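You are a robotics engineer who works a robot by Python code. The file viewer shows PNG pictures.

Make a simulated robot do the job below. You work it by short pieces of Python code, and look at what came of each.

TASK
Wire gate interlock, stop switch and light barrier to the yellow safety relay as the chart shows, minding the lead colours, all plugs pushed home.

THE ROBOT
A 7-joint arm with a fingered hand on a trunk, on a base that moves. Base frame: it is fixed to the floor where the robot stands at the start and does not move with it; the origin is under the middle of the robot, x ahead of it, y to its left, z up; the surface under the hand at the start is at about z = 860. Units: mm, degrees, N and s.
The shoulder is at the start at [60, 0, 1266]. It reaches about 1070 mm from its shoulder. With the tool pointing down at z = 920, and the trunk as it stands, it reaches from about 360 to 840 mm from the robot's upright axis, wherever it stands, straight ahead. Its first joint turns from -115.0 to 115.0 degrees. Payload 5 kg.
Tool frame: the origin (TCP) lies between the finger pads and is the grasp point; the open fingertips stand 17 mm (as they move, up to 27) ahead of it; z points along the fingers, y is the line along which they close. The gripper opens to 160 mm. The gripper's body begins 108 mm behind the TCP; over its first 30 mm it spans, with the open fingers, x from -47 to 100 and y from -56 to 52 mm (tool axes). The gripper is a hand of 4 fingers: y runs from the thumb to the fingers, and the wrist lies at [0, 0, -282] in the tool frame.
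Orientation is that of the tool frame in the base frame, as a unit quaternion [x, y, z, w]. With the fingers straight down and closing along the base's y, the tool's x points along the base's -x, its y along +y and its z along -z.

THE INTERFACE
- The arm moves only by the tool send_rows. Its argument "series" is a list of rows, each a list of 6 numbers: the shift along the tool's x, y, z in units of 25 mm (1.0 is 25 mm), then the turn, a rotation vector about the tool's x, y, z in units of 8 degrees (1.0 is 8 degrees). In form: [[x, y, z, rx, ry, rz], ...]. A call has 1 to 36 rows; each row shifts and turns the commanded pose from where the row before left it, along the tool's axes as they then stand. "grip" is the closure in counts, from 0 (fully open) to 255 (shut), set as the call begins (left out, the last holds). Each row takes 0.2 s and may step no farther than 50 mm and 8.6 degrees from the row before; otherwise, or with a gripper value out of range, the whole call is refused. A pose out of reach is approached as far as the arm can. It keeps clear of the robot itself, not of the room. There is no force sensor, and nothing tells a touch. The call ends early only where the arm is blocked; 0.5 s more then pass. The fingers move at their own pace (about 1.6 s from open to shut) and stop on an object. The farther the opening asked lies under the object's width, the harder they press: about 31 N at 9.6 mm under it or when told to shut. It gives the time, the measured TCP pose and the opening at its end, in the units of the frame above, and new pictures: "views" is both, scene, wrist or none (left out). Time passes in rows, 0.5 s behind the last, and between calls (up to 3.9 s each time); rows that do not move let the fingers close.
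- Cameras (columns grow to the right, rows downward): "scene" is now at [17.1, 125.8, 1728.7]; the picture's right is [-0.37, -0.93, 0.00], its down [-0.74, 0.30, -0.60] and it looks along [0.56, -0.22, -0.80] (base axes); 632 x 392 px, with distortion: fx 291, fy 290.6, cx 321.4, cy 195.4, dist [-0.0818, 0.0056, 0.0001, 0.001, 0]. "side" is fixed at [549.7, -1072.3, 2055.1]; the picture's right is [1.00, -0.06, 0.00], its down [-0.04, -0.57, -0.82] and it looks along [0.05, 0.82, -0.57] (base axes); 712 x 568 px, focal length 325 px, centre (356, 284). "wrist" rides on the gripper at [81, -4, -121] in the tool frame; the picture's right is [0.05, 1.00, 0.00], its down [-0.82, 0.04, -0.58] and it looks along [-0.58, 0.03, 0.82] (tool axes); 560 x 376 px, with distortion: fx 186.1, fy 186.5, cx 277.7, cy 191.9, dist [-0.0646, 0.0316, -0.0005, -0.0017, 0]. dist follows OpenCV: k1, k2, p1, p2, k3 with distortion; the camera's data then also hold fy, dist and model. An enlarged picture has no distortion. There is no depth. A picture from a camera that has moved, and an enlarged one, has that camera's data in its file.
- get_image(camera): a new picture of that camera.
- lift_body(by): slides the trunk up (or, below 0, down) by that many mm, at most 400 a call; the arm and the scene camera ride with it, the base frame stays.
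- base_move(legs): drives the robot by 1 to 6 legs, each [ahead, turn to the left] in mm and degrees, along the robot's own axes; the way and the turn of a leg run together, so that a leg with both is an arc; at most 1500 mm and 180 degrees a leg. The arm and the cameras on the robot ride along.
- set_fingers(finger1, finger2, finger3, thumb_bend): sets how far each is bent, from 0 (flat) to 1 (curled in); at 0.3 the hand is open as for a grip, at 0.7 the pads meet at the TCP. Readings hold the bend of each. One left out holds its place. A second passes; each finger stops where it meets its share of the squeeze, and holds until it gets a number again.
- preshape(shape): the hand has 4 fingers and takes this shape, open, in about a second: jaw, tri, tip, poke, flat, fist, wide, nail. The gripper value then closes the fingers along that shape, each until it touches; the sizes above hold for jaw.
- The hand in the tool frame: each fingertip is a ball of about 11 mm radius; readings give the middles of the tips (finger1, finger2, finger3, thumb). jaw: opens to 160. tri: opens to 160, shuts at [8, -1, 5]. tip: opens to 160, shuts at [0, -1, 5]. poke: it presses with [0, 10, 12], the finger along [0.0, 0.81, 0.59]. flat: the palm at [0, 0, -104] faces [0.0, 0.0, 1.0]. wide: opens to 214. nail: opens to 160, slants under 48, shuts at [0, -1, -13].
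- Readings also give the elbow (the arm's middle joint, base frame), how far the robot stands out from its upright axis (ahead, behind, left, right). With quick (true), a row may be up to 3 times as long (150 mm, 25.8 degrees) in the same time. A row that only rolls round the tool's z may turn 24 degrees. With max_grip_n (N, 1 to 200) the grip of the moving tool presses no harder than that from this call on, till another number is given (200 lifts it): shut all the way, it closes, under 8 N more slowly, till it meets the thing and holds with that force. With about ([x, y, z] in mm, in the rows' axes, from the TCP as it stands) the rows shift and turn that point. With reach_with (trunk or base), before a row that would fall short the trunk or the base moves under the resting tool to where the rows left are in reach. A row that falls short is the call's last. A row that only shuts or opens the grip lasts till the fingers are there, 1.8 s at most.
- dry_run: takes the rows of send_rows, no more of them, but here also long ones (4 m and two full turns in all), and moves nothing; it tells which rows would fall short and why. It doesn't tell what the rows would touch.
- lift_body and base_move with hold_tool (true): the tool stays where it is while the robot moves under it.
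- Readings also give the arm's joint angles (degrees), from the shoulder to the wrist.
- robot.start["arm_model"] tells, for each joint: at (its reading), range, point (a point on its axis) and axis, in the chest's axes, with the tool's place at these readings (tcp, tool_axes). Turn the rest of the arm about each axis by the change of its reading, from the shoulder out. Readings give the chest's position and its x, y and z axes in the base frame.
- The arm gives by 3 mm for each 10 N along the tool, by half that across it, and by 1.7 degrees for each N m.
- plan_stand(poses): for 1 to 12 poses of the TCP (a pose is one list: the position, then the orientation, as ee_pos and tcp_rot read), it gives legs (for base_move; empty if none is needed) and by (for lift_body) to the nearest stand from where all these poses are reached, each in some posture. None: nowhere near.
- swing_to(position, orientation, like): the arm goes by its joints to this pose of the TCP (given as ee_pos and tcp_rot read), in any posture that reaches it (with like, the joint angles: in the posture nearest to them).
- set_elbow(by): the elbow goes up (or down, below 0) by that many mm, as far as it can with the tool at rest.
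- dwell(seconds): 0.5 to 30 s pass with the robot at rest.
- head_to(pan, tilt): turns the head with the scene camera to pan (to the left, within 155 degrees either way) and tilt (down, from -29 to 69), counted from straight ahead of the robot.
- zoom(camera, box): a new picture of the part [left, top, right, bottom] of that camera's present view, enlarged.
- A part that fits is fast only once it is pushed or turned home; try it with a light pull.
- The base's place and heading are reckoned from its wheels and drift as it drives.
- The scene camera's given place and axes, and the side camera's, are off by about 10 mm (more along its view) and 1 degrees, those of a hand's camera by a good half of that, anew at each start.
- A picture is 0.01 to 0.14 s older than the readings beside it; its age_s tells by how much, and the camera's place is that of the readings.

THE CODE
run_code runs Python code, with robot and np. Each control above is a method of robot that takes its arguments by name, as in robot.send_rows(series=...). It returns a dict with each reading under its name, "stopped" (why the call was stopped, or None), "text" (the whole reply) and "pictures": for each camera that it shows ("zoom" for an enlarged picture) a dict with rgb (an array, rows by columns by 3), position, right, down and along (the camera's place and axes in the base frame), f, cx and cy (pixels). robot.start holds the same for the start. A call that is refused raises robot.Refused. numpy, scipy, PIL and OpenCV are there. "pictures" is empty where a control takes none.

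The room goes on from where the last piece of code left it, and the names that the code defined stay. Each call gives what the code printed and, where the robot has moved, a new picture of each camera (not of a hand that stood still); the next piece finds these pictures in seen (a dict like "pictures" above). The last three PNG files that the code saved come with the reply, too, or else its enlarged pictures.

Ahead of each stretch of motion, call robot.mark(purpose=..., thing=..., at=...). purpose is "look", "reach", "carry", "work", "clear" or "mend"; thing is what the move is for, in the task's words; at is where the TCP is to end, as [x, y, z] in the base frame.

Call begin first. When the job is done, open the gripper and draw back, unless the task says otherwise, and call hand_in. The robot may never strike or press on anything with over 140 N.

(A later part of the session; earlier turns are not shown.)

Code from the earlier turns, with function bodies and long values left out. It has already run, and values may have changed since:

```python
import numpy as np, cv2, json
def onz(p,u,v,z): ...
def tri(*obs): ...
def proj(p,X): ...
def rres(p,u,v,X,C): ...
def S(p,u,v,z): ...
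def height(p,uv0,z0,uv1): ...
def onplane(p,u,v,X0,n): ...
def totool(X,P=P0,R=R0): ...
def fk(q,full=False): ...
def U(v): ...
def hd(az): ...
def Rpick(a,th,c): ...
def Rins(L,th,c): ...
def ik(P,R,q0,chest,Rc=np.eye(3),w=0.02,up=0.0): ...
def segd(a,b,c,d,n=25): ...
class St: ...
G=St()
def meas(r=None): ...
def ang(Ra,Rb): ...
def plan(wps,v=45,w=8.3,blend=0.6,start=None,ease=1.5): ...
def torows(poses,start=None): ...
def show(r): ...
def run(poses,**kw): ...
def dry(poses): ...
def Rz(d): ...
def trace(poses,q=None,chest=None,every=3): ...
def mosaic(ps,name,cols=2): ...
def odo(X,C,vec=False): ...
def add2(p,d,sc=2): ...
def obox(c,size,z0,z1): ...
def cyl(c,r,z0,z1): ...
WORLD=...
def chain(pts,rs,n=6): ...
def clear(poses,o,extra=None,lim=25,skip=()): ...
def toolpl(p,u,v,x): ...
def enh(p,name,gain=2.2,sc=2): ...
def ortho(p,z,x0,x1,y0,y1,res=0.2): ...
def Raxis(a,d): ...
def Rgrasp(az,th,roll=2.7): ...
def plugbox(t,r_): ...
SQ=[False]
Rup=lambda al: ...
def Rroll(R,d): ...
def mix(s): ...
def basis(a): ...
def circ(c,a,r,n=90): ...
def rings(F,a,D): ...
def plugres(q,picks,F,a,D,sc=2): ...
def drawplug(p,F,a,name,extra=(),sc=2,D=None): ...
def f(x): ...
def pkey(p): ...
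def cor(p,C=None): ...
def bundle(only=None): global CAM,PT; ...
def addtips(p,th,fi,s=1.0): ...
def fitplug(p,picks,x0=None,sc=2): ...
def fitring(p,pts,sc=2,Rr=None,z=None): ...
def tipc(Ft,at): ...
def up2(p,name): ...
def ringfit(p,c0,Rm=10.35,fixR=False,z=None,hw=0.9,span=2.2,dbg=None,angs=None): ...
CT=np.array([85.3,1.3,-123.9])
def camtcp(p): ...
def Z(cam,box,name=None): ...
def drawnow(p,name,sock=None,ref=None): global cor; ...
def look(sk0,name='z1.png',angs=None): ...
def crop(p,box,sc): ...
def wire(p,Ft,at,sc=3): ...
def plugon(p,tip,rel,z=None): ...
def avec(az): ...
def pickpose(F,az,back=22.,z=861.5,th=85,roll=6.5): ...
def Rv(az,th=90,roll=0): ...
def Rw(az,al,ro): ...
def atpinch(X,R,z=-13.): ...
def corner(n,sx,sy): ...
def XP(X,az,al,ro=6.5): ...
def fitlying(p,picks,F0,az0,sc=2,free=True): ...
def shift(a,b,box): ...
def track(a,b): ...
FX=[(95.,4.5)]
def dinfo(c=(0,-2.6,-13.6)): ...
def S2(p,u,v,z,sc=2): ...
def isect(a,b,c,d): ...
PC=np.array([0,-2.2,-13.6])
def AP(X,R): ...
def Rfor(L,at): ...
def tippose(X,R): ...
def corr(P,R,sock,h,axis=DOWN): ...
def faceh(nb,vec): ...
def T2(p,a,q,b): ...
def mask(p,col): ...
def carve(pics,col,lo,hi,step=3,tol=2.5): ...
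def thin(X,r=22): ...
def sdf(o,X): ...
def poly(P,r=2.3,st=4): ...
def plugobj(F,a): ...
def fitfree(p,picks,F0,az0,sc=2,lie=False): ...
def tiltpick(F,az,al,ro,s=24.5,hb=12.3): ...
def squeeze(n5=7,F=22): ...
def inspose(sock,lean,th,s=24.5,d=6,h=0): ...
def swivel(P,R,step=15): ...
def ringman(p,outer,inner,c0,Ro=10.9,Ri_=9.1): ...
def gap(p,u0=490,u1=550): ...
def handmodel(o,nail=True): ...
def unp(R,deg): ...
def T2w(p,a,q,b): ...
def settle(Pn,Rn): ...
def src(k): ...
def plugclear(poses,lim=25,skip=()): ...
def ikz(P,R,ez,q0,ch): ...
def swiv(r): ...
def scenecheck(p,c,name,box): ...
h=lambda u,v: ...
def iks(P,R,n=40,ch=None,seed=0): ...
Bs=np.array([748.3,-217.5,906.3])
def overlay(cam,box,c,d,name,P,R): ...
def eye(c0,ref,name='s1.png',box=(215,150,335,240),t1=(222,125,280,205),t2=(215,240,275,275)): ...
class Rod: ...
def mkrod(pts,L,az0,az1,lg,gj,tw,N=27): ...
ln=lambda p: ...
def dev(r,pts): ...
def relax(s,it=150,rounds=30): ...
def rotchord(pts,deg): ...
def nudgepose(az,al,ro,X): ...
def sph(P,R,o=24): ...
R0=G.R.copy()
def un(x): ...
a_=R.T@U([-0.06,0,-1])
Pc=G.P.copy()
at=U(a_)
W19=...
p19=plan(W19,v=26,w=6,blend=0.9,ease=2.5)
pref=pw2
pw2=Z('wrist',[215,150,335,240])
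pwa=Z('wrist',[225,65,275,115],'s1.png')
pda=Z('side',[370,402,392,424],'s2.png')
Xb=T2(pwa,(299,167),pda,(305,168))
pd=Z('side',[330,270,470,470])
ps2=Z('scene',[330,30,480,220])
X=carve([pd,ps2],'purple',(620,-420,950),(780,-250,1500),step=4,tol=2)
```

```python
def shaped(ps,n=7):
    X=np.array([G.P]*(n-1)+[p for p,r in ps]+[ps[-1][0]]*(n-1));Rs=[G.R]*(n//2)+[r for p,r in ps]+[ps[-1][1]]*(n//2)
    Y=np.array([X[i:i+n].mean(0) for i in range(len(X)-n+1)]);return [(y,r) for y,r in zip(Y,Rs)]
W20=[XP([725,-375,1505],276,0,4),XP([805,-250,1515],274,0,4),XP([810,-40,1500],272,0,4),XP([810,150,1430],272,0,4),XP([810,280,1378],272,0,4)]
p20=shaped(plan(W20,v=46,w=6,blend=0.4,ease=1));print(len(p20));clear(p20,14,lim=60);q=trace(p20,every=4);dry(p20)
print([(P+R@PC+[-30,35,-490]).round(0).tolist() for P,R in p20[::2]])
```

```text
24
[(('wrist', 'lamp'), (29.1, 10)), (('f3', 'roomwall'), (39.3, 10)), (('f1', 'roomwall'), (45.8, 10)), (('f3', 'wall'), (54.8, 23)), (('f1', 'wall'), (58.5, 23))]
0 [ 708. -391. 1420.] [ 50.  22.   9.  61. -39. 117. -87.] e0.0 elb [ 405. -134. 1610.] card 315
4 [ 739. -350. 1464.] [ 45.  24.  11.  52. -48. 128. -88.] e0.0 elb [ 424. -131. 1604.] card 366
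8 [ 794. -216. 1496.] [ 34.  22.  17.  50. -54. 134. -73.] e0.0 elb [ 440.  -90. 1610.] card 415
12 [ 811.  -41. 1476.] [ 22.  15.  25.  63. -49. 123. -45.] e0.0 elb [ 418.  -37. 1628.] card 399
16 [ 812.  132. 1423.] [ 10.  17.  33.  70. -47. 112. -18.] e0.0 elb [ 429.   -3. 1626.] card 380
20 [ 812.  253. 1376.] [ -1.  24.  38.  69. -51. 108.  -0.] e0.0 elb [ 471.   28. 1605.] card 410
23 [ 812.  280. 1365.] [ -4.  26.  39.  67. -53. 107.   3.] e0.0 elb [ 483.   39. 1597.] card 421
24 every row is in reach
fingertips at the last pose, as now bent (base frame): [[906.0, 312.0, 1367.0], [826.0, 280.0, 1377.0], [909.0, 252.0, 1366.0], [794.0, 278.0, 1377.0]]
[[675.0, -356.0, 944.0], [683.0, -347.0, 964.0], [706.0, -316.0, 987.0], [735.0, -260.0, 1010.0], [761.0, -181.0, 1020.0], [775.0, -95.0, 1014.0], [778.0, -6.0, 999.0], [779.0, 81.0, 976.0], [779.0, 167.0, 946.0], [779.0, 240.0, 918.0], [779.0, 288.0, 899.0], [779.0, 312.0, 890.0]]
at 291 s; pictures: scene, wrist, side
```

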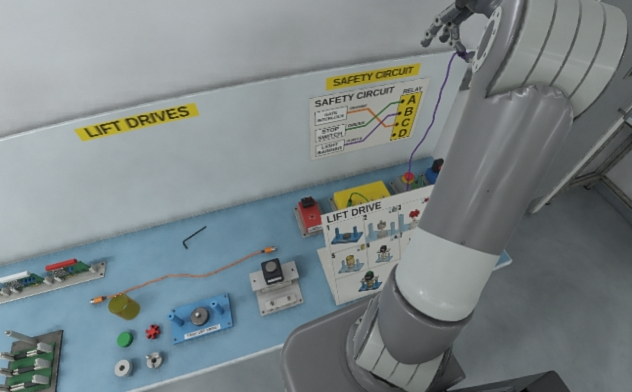

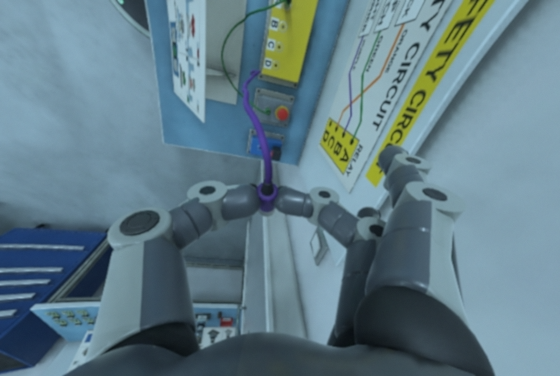

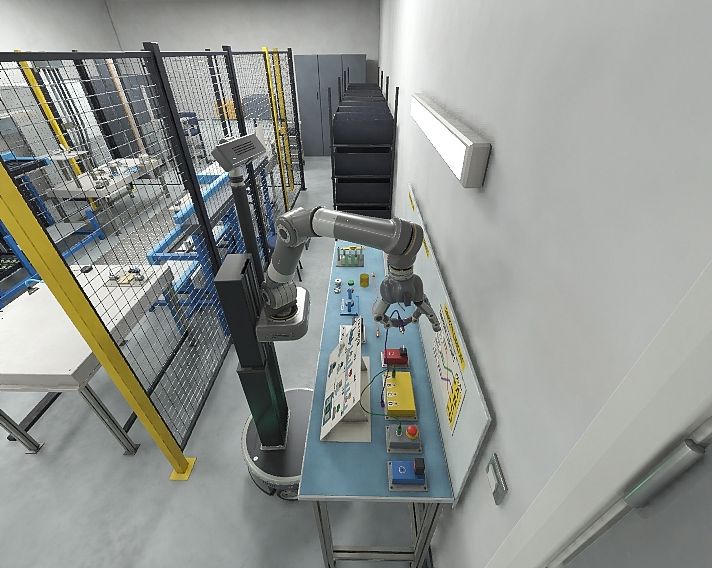

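```python
W20=[XP([718,-378,1505],276,0,6),XP([782,-255,1518],274,0,11),XP([788,-40,1503],272,0,11),XP([798,150,1432],272,0,8),XP([802,272,1378],272,0,5)]
p20=shaped(plan(W20,v=46,w=6,blend=0.4,ease=1));print(len(p20));clear(p20,14,lim=70)
pref=pw2;r=run(p20)
pw2=Z('wrist',[215,150,335,240]);print(shift(pref,pw2,(218,140,275,200)),shift(pref,pw2,(222,245,262,272)))
pd=Z('side',[350,200,450,350],'s2.png');ps2=Z('scene',[130,130,300,290],'s3.png');pwa=Z('wrist',[200,40,320,160],'s1.png')
```

```text
24
[(('f3', 'roomwall'), (60.0, 10)), (('f3', 'wall'), (60.9, 23)), (('f1', 'wall'), (64.8, 23)), (('f1', 'roomwall'), (66.5, 10))]
t 296.7 stopped None P [ 805.2  271.8 1364.3] err [ 1.072 -0.274 -0.837] rot err [0.07, 0.3, 0.03] w 7.9 bend [0.27, 0.73, 0.26, 0.58] 
 tips [[30.3, 93.4, 4.4], [0.8, 14.0, -11.9], [-30.1, 95.2, 5.1], [-0.1, -17.8, -13.4]] q [-5.7, 23.1, 33.7, 70.6, -48.0, 103.9, 2.8] elb [462.2, 40.1, 1608.5] chest [225.0, -0.0, 1264.3]
(2.75, -1.0, 0.97) (2.0, -0.25, 0.96)
at 297 s; pictures: scene, wrist, side, s2.png, s3.png, s1.png
```

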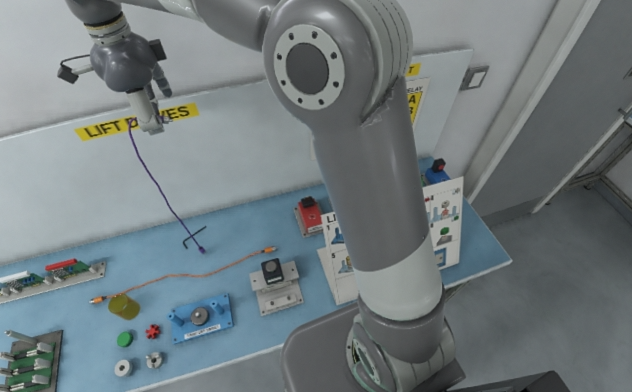

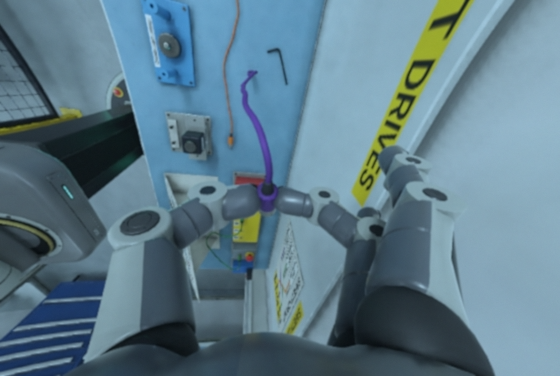

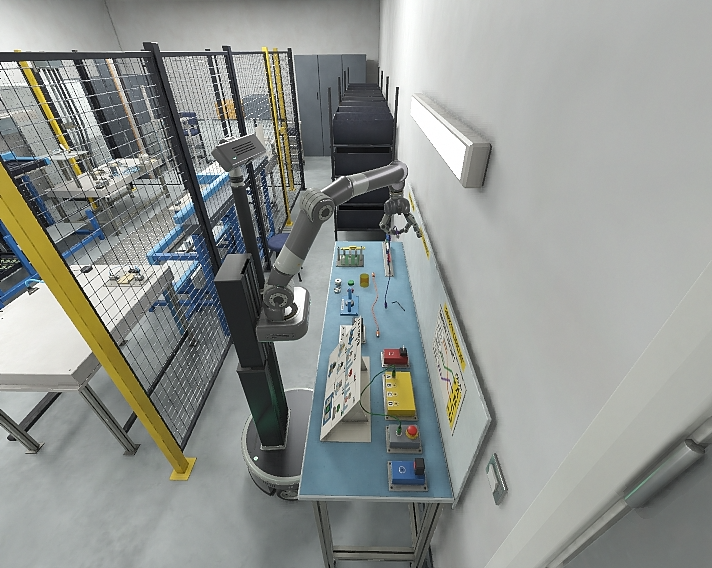

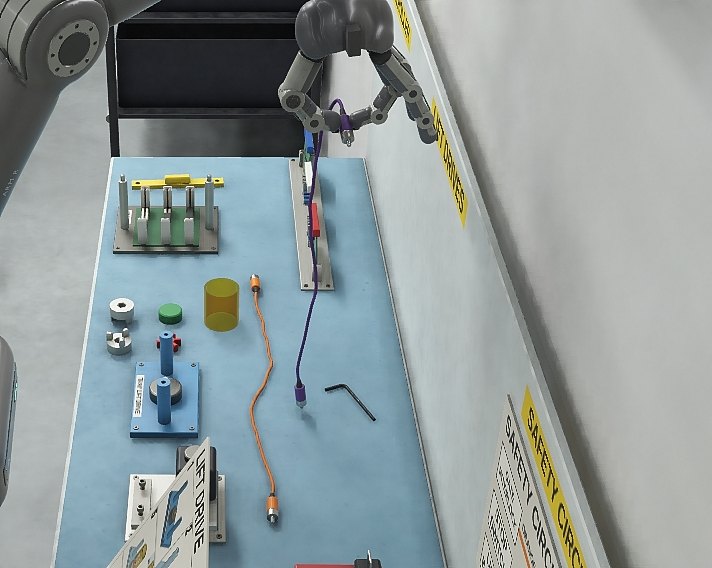

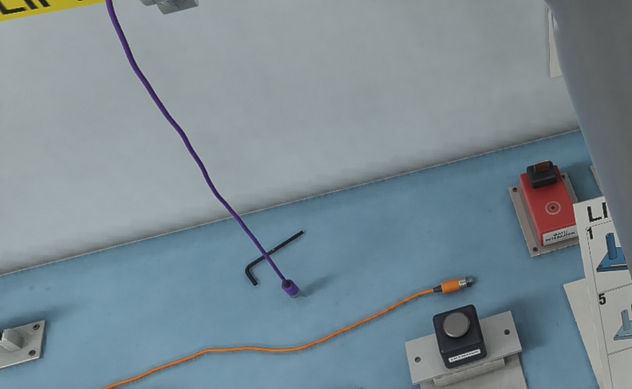

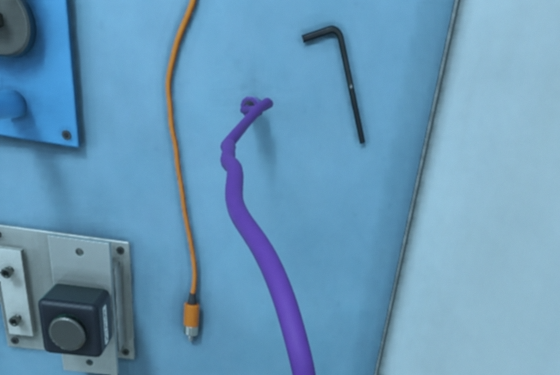

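```python
print(T2(pd,(300,388),ps2,(288,285)),T2(pd,(300,388),pwa,(247,103)))
picks=dict(sil=[(407,340),(583,340)],junc=[(430,497),(457,513),(493,519),(525,512),(548,490)],front=[(425,520),(455,545),(493,553),(530,543),(555,518)],back=[(425,385),(452,413),(495,422),(540,410),(568,380)],rel=[(502,284),(473,265),(533,265)],rel0=[(493,384),(445,355),(545,352)])
Ff,af=fitplug(pref,picks,[-18,-1,0,.5,0])
at=U(af*.5+at*.5);th_=np.degrees(np.arccos(at[2]));print(th_)
cpt=np.array([0,-1.3,-13.]);Ft=cpt+at*21.5+np.array([at[2],0,-at[0]])*2.8;print(Ft)
SQ[0]=True;FX[0]=(94,4.5);WORLD.pop('pcab',None)
for a in(-74,-78,-82):
    R_=Rfor(hd(a),at);print(a,end=' ');clear([tippose(Bs-[0,0,10],R_)],14,lim=16)
Ri=Rfor(hd(-78),at)
W21=[XP([803,215,1335],272,0,5),XP([802,110,1285],272,-3,5),XP([796,-10,1215],274,-14,4),XP([780,-135,1115],276,-32,2),XP([760,-212,1030],278,-52,1),tippose(Bs+[2,0,42],Ri),tippose(Bs+[1.5,2,13],Ri)]
p21=plan(W21,v=34,w=7,blend=0.8,ease=2.2);print(len(p21));clear(p21,14,lim=25);plugclear(p21);q=trace(p21,every=3);dry(p21)
print([round(np.linalg.norm(P+R@(Ft-at*47)-np.array([780,270,867]))) for P,R in p21])
```

```text
(array([778.229, 332.513, 909.375]), [0.7, 0.7]) (array([778.623, 334.601, 908.346]), [0.4, 0.4])
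F tool [-22.541  -1.235   4.843] axis [-0.889, -0.018, 0.458] theta 62.7 at x=0 [ 0.    -0.765 -6.789] rms 0.25
61.281568766096974
[-17.506  -1.7    -0.214]
-74 [(('f3', 'relay'), (7.7, 0)), (('thumb', 'relay'), (10.3, 0)), (('f2', 'relay'), (11.2, 0))]
-78 [(('f3', 'relay'), (6.5, 0)), (('thumb', 'relay'), (10.3, 0)), (('f2', 'relay'), (11.2, 0))]
-82 [(('f3', 'relay'), (5.0, 0)), (('thumb', 'relay'), (10.3, 0)), (('f2', 'relay'), (11.2, 0))]
22
[(('f3', 'relay'), (13.7, 21)), (('thumb', 'gcab'), (16.0, 19))]
plug [('relay', (14.0, 21)), ('gcab', (24.2, 19))]
0 [ 804.  266. 1361.] [ -5.  22.  34.  72. -47. 102.   3.] e0.0 elb [ 459.   37. 1610.] card 406
3 [ 805.  191. 1311.] [  3.  16.  30.  87. -36.  89.  -1.] e0.0 elb [ 428.   12. 1626.] card 329
6 [ 803.  100. 1265.] [ 12.  13.  24.  97. -24.  78. -12.] e0.0 elb [ 405.   -9. 1634.] card 255
9 [ 799.   13. 1214.] [ 21.  14.  18. 103. -10.  72. -32.] e0.0 elb [ 414.  -36. 1629.] card 201
12 [ 789.  -67. 1153.] [ 29.  23.  12. 102.  -1.  74. -55.] e0.0 elb [ 453.  -85. 1605.] card 176
15 [ 776. -143. 1087.] [ 37.  38.   7.  93.   1.  86. -76.] e0.0 elb [ 505. -158. 1544.] card 169
18 [ 757. -201. 1007.] [ 43.  60.   4.  75.  -5. 109. -96.] e0.0 elb [ 547. -240. 1422.] card 178
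21 [ 750. -207.  944.] [  44.   72.    4.   66.   -7.  116. -103.] e0.0 elb [ 559. -264. 1344.] card 129
22 every row is in reach
fingertips at the last pose, as now bent (base frame): [[839.0, -176.0, 969.0], [764.0, -216.0, 949.0], [844.0, -203.0, 916.0], [733.0, -223.0, 950.0]]
[517, 503, 485, 471, 461, 454, 448, 445, 443, 444, 446, 449, 453, 461, 470, 479, 490, 501, 507, 505, 500, 498]
at 297 s; pictures: scene, wrist, side
```

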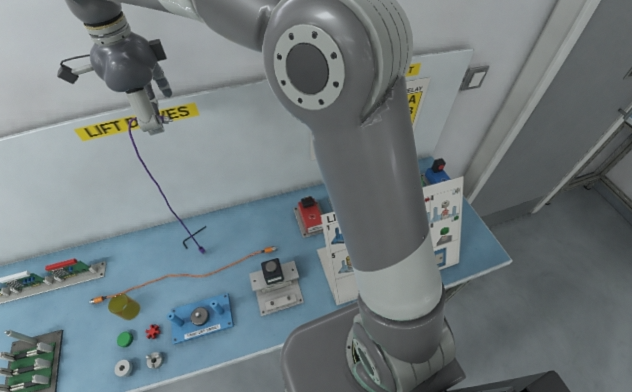

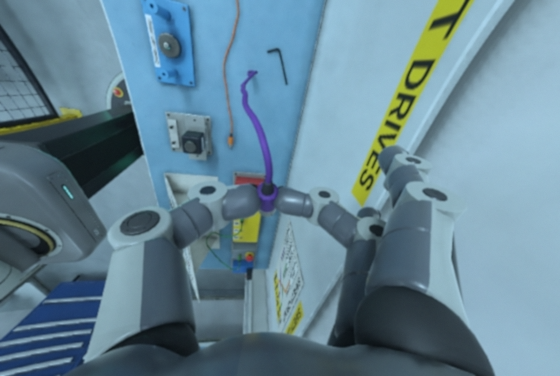

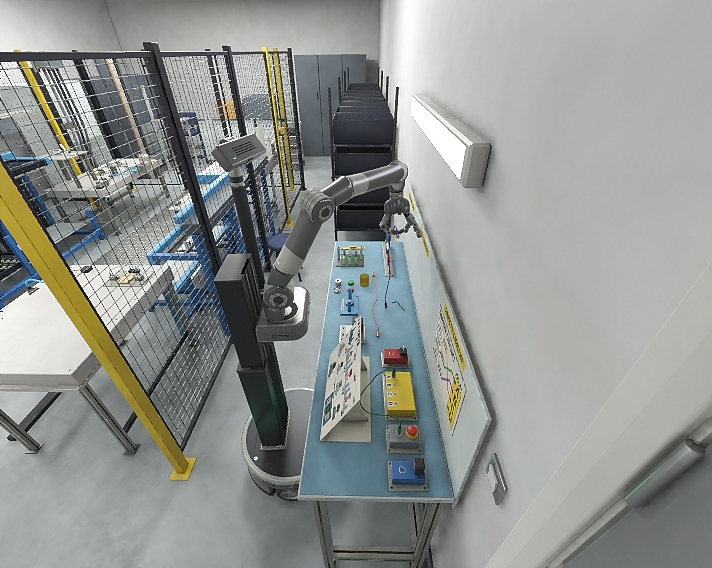

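```python
robot.mark(purpose='carry',thing='purple plug to relay socket B',at=[float(a) for a in tippose(Bs-[0,0,9.4],Ri)[0]])
pref=pw2;r=run(p21);swiv(r)
pw2=Z('wrist',[215,150,335,240]);up2(pw2,'s1.png');print(pw2['tcp'][0]);print(shift(pref,pw2,(218,140,275,200)),shift(pref,pw2,(222,245,262,272)))
ps=Z('scene',[200,165,400,285]);up2(ps,'s3.png')
```

```text
t 302.1 stopped None P [ 749.1 -205.8  942.9] err [-0.814  0.984 -1.053] rot err [-0.1, 0.26, -0.41] w 7.7 bend [0.27, 0.73, 0.26, 0.58] 
 tips [[30.3, 93.4, 4.4], [0.8, 14.0, -11.9], [-30.1, 95.2, 5.1], [0.3, -16.4, -13.7]] q [56.3, 75.0, 25.1, 66.6, -21.1, 108.4, -87.9] elb [511.9, -311.2, 1332.1] chest [225.2, 0.3, 1265.9]
elbow [511.9, -311.2, 1332.1] forearm axis-card 106 (radius 45)
[ 746.779 -206.831  942.884]
(1.0, -0.25, 0.53) (3.5, 0.75, 0.81)
at 302 s; pictures: scene, wrist, side, s1.png, s3.png
```

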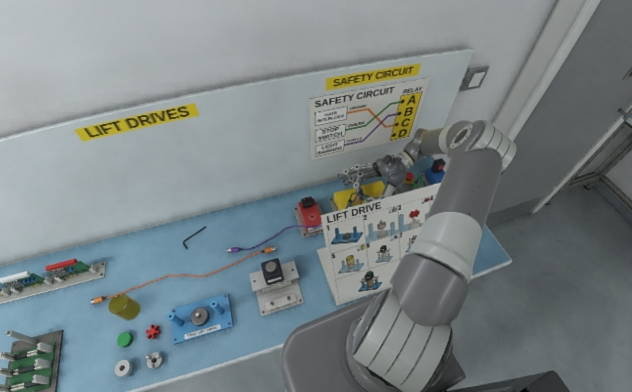

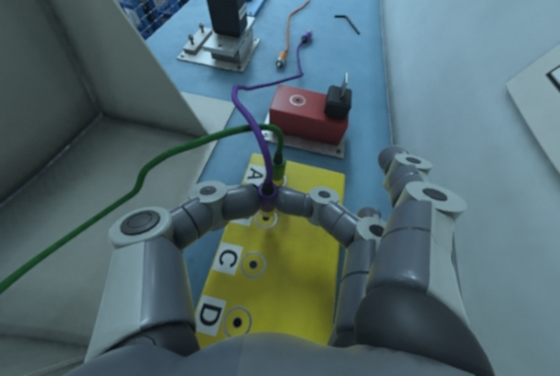

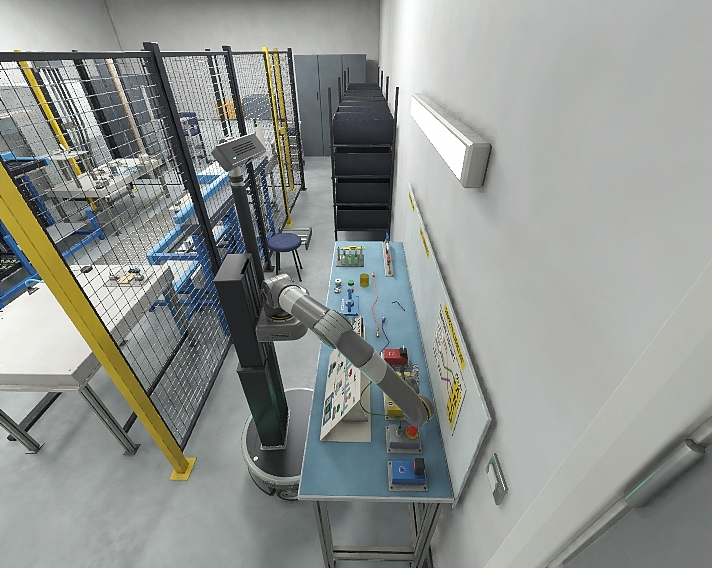

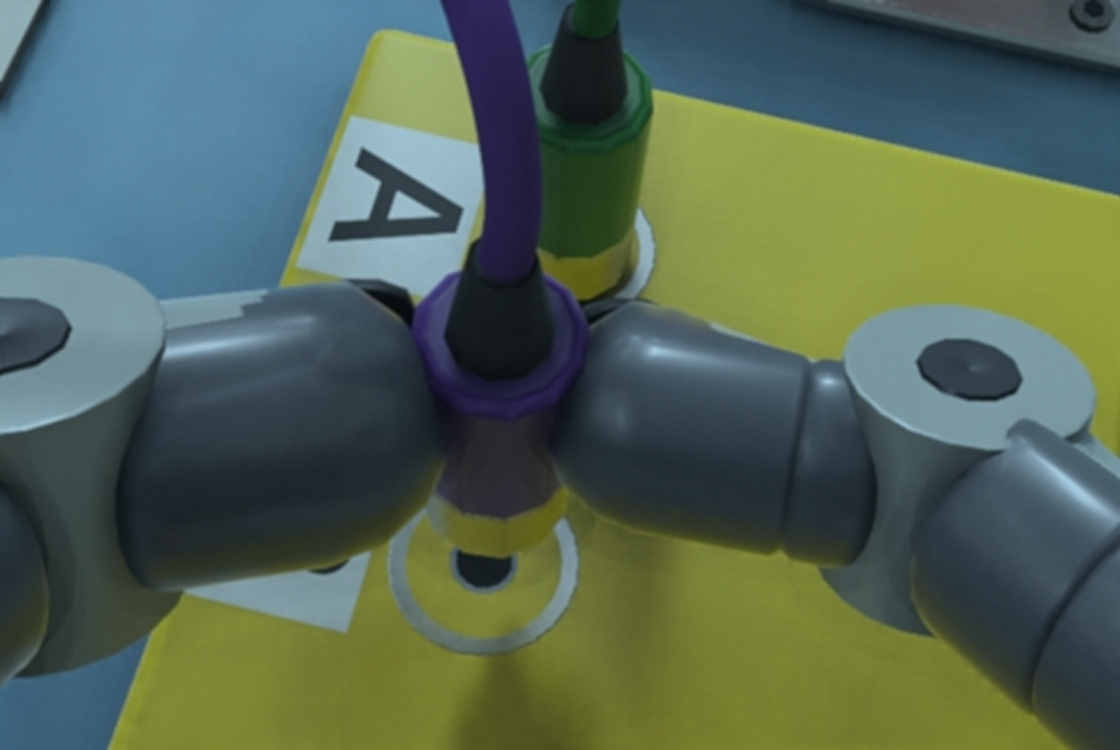

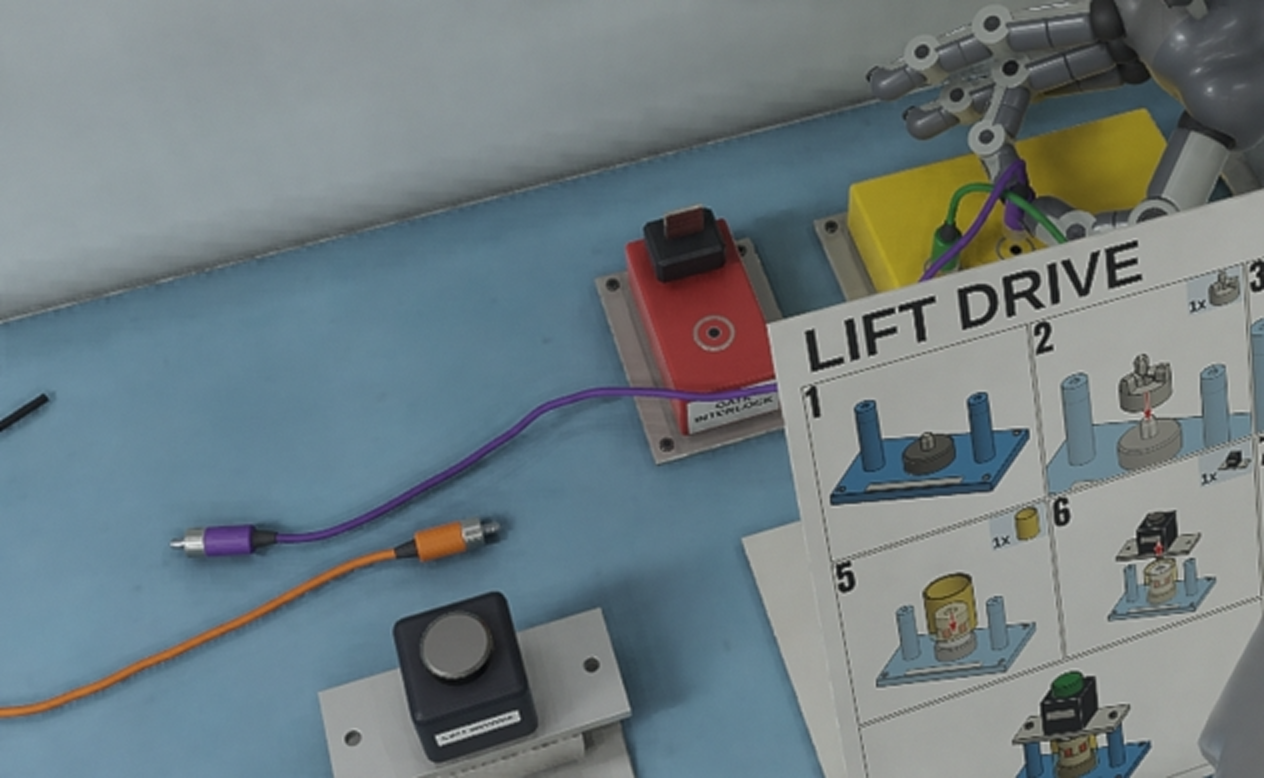

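```python
picks=dict(sil=[(412,335),(588,335),(427,505),(567,500)],junc=[(438,497),(465,514),(502,519),(540,507),(560,487)],front=[(432,528),(460,549),(498,556),(535,546),(560,520)],back=[(432,385),(460,410),(503,419),(548,405),(575,375)],rel=[(507,282),(479,265),(537,262)],rel0=[(500,380),(452,352),(550,348)])
Ff,af=fitplug(pw2,picks,[-18,-1,0,.5,0]);at=af
P,R=pw2['tcp'];cg,*i_=ringfit(pw2,Bs,Rm=10.0,fixR=True);print('B',cg,i_)
vd=U(Ff-CT);Ft=Ff-vd*5;dinfo((0,-1.2,-12.8))
print('pin centre - socket',P+R@tipc(Ft,at)-cg,'axis',(R@at).round(3).tolist());drawnow(pw2,'s1.png',cg)
ps=scenecheck(pw2,cg,'s2.png',[355,186,373,204])
```

```text
F tool [-23.037  -0.521   4.895] axis [-0.899, -0.011, 0.439] theta 64.0 at x=0 [ 0.    -0.246 -6.347] rms 0.20
B [ 747.046 -217.244  906.195] [10.0, 59, 0.05]
s -23.9 d [1.6 1.  3.4]
pin centre - socket [ 0.783  1.558 12.02 ] axis [0.009, -0.047, -0.999]
hole seen [275 302] [-3.108  0.884]
at 302 s; pictures: s1.png, s2.png
```

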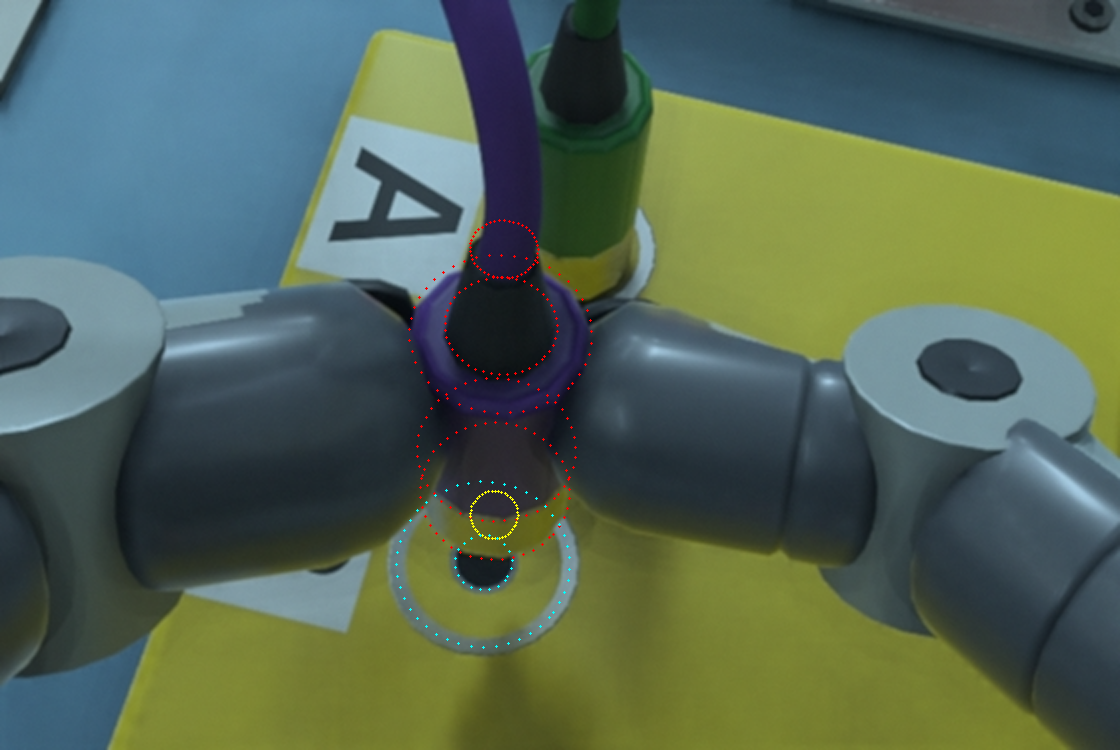

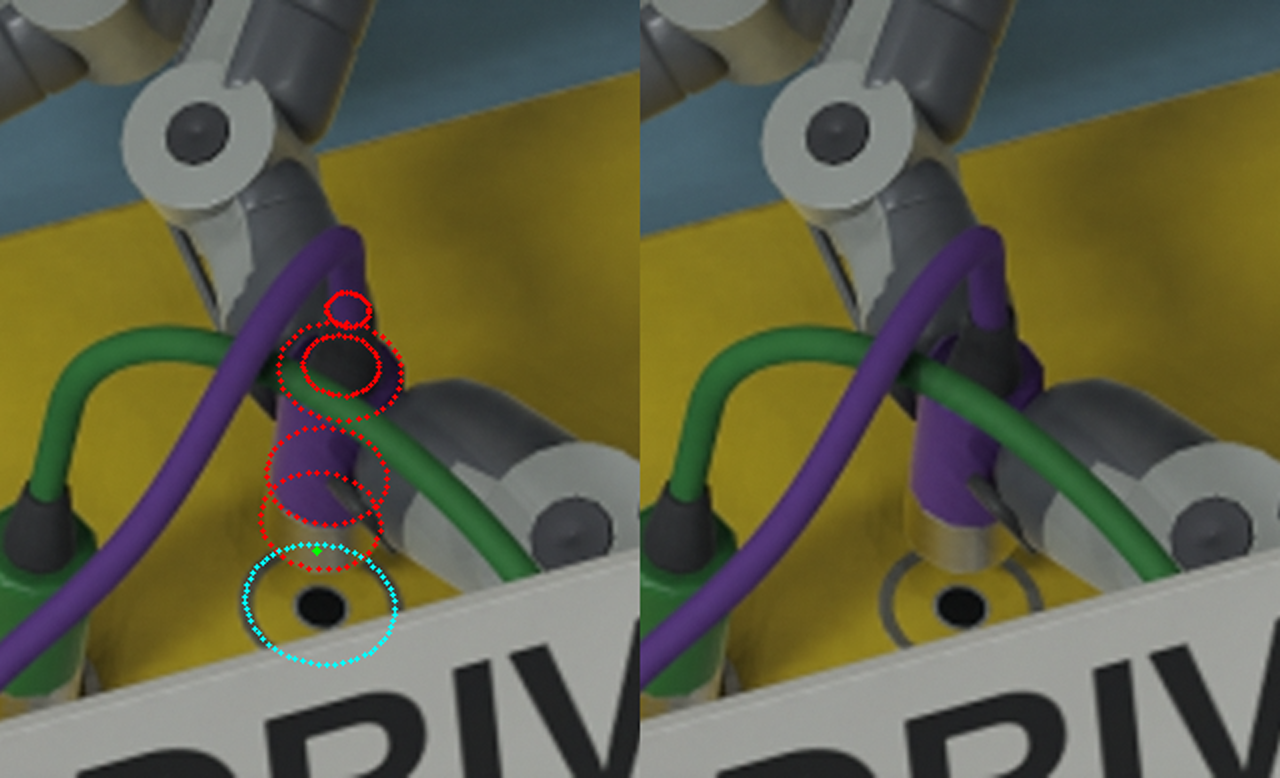

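```python
Pq,Rq_=corr(P,R,cg,2.5,axis=np.array([0,-0.01,-1.]));print(Pq-G.P,ang(G.R,Rq_))
Pz,Rz_=corr(P,R,cg,-9.4,axis=np.array([0,-0.01,-1.]));clear([(Pz+(P-G.P),Rz_)],14,lim=16)
r=run(plan([(Pq,Rq_)],v=3.5,w=1.5,blend=0,ease=0.5));swiv(r)
T1=(222,130,280,200);T2_=(225,245,275,272);bx=(215,150,335,240)
pw4,cg,off=eye(cg,pw2,box=bx,t1=T1,t2=T2_)
ps=scenecheck(pw4,cg,'s2.png',[355,186,373,204])
```

```text
[-0.568 -2.472 -6.609] 2.1656438291224442
[(('f3', 'relay'), (5.5, 0)), (('thumb', 'relay'), (13.3, 0)), (('f2', 'relay'), (14.2, 0))]
t 303.2 stopped None P [ 749.  -211.2  936.2] err [-0.346 -1.944 -1.144] rot err [-0.01, 0.06, 0.18] w 7.7 bend [0.27, 0.73, 0.26, 0.58] 
 tips [[30.3, 93.4, 4.4], [0.8, 14.0, -11.9], [-30.1, 95.2, 5.1], [0.3, -16.4, -13.7]] q [56.0, 78.1, 25.1, 62.4, -23.4, 113.0, -90.5] elb [517.3, -310.9, 1310.8] chest [225.4, 0.3, 1265.8]
elbow [517.3, -310.9, 1310.8] forearm axis-card 95 (radius 45)
plug shift px (-0.25, 0.5, 0.96) (-0.25, 0.0, 0.99) sock [ 746.409 -217.145  905.667] [10.0, 45, 0.056] pin centre off [1.18, -1.87, 4.71] face h 11.5 cam-cmd [-2.8 -1.8 -2. ]
hole seen [278 305] [-0.551  0.869]
at 304 s; pictures: scene, wrist, side, s1.png, s2.png
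```

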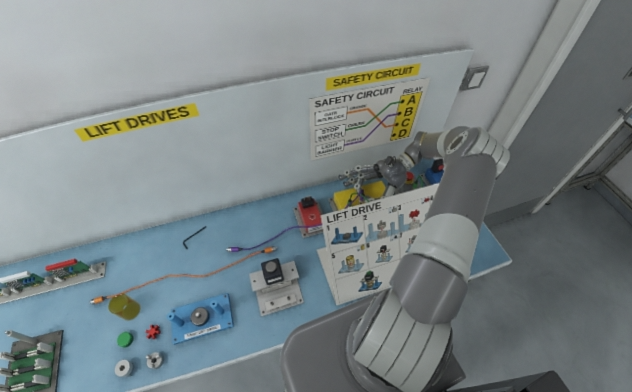

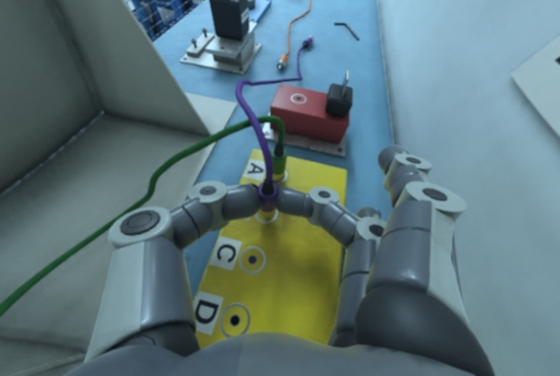

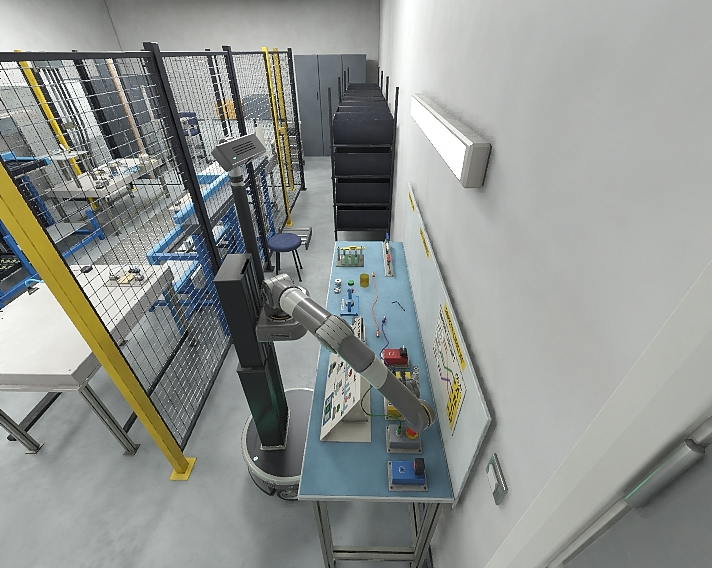

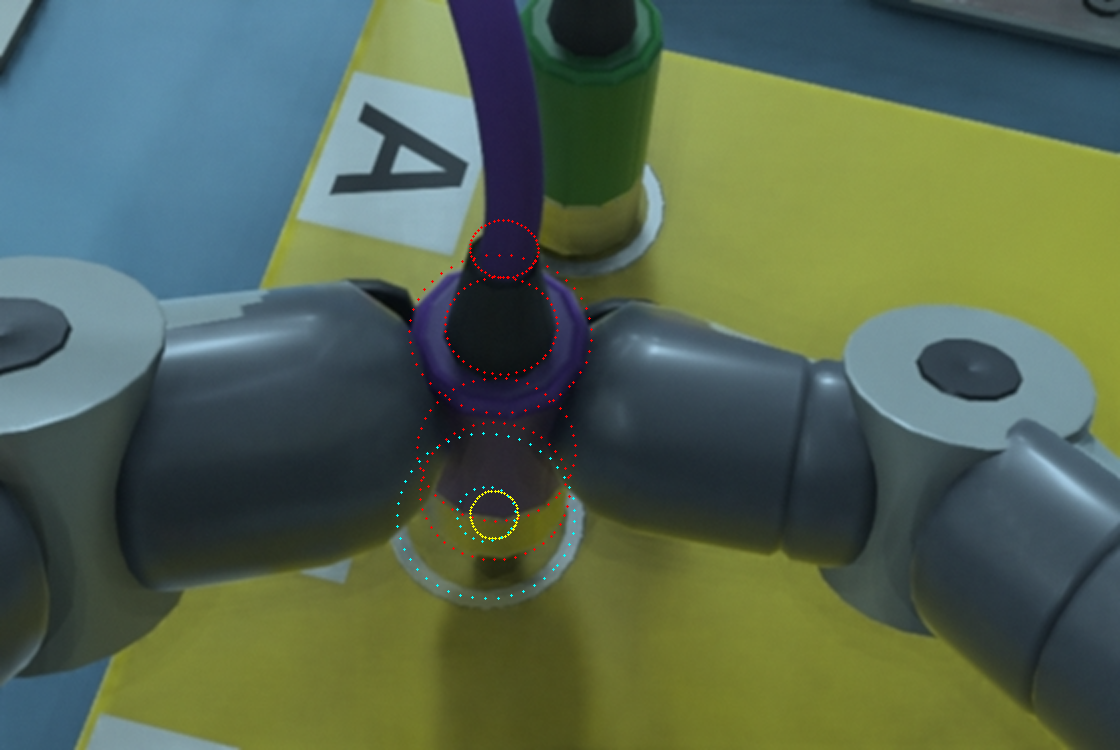

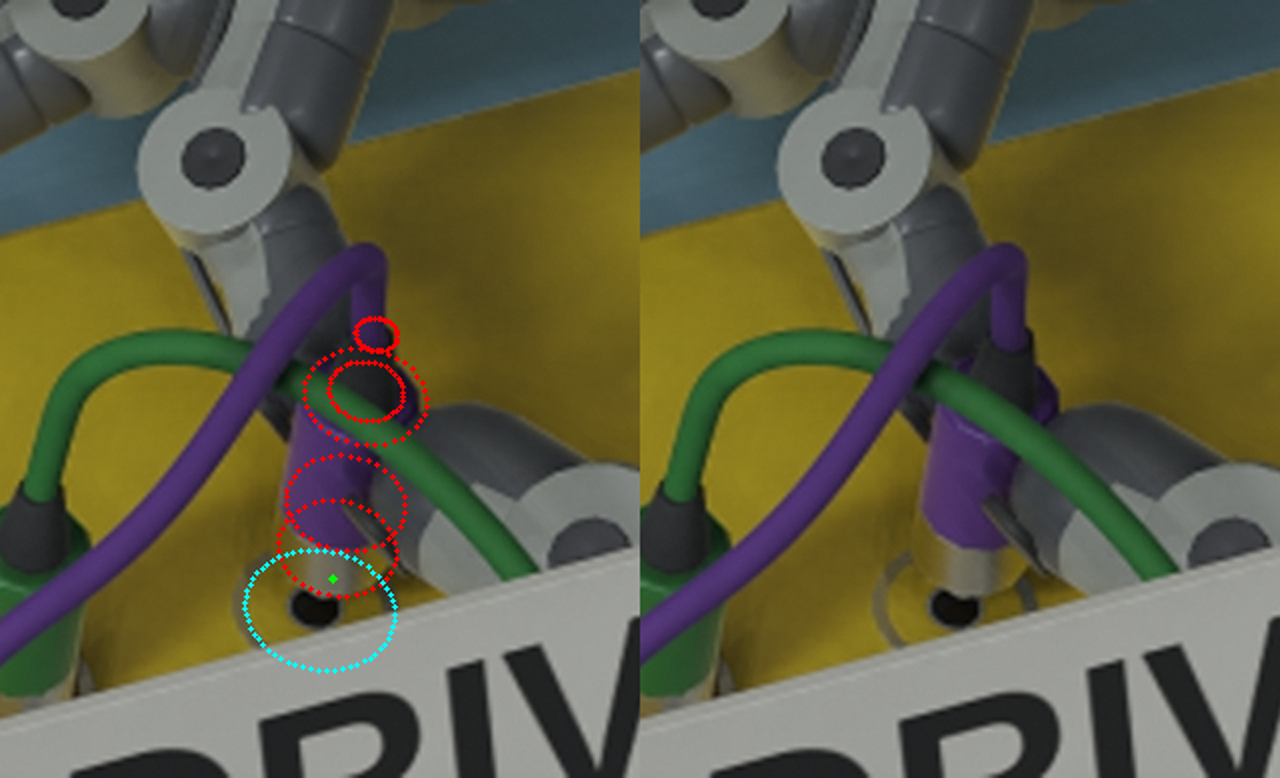

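```python
robot.mark(purpose='work',thing='purple plug into relay socket B',at=[float(a) for a in G.P-[0,0,12]])
P0=G.P+np.array([-1.1,1.9,0])
r=run([(P0-[0,0,z],G.R) for z in (0.3,1.8,3.8,5.8,7.8)],max_grip_n=30);swiv(r)
pw4,cg,off=eye(cg,pw2,box=bx,t1=T1,t2=T2_)
```

```text
t 305.1 stopped None P [ 746.8 -209.4  931.3] err [-1.446 -2.044  1.756] rot err [0.01, -0.07, 0.1] w 6.5 bend [0.27, 0.73, 0.26, 0.58] 
 tips [[30.3, 93.4, 4.4], [0.8, 14.0, -11.9], [-30.1, 95.2, 5.1], [0.3, -16.4, -13.7]] q [56.0, 78.5, 25.1, 62.6, -23.2, 112.4, -90.5] elb [512.2, -310.5, 1305.9] chest [225.0, 0.6, 1266.0]
elbow [512.2, -310.5, 1305.9] forearm axis-card 92 (radius 45)
plug shift px (-1.0, -1.0, 0.95) (-0.25, -0.75, 0.97) sock [ 747.066 -215.958  904.772] [10.0, 44, 0.05] pin centre off [-0.15, -0.52, 0.49] face h 7.3 cam-cmd [-2.4 -1.2  0.7]
at 305 s; pictures: scene, wrist, side, s1.png
```

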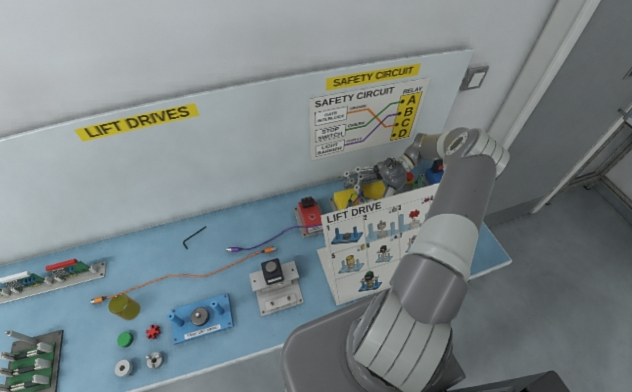

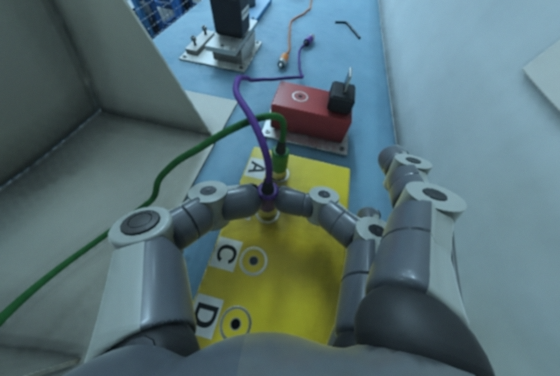

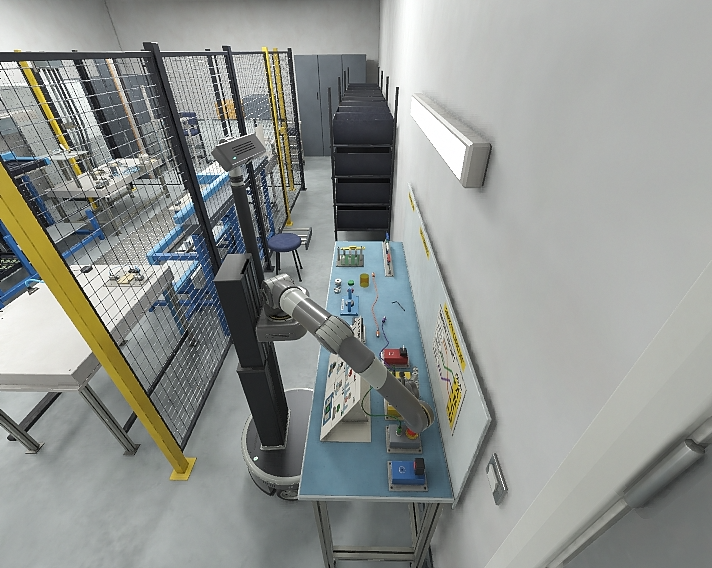

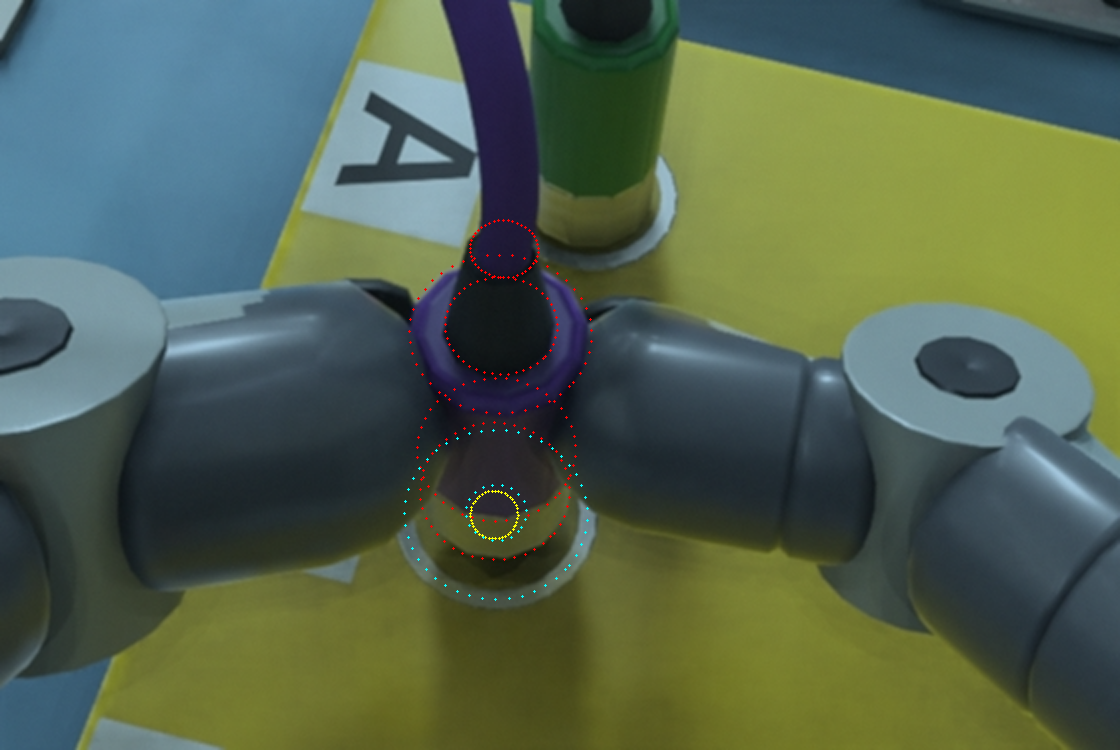

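```python
r=run([(G.P-[0,0,z],G.R) for z in (2,4,6,8,10)]);swiv(r)
pw5=Z('wrist',[215,150,335,240]);up2(pw5,'s1.png');pz=Z('wrist',[245,195,290,230]);up2(pz,'s2.png');print(gap(pz,520,580));print('cam-cmd',pz['tcp'][0]-G.P)
print(shift(pw4,pw5,T1),shift(pw4,pw5,T2_))
```

```text
t 306.5 stopped None P [ 746.9 -208.7  924.6] err [-1.346 -1.344  5.056] rot err [0.0, 0.01, -0.04] w 6.8 bend [0.27, 0.73, 0.26, 0.58] 
 tips [[30.3, 93.4, 4.4], [0.8, 14.0, -11.9], [-30.1, 95.2, 5.1], [-0.2, -17.4, -14.4]] q [55.7, 79.6, 24.9, 61.5, -23.2, 112.4, -90.6] elb [517.8, -309.5, 1300.2] chest [224.6, -0.2, 1266.4]
elbow [517.8, -309.5, 1300.2] forearm axis-card 87 (radius 45)
[(364, 4.2), (468, -4.3), (487, 1.5), (498, 6.7), (545, -5.1)]
cam-cmd [-1.89  -2.138  3.439]
(1.5, -1.0, 0.99) (-0.25, -1.25, 0.91)
at 307 s; pictures: scene, wrist, side, s1.png, s2.png
```

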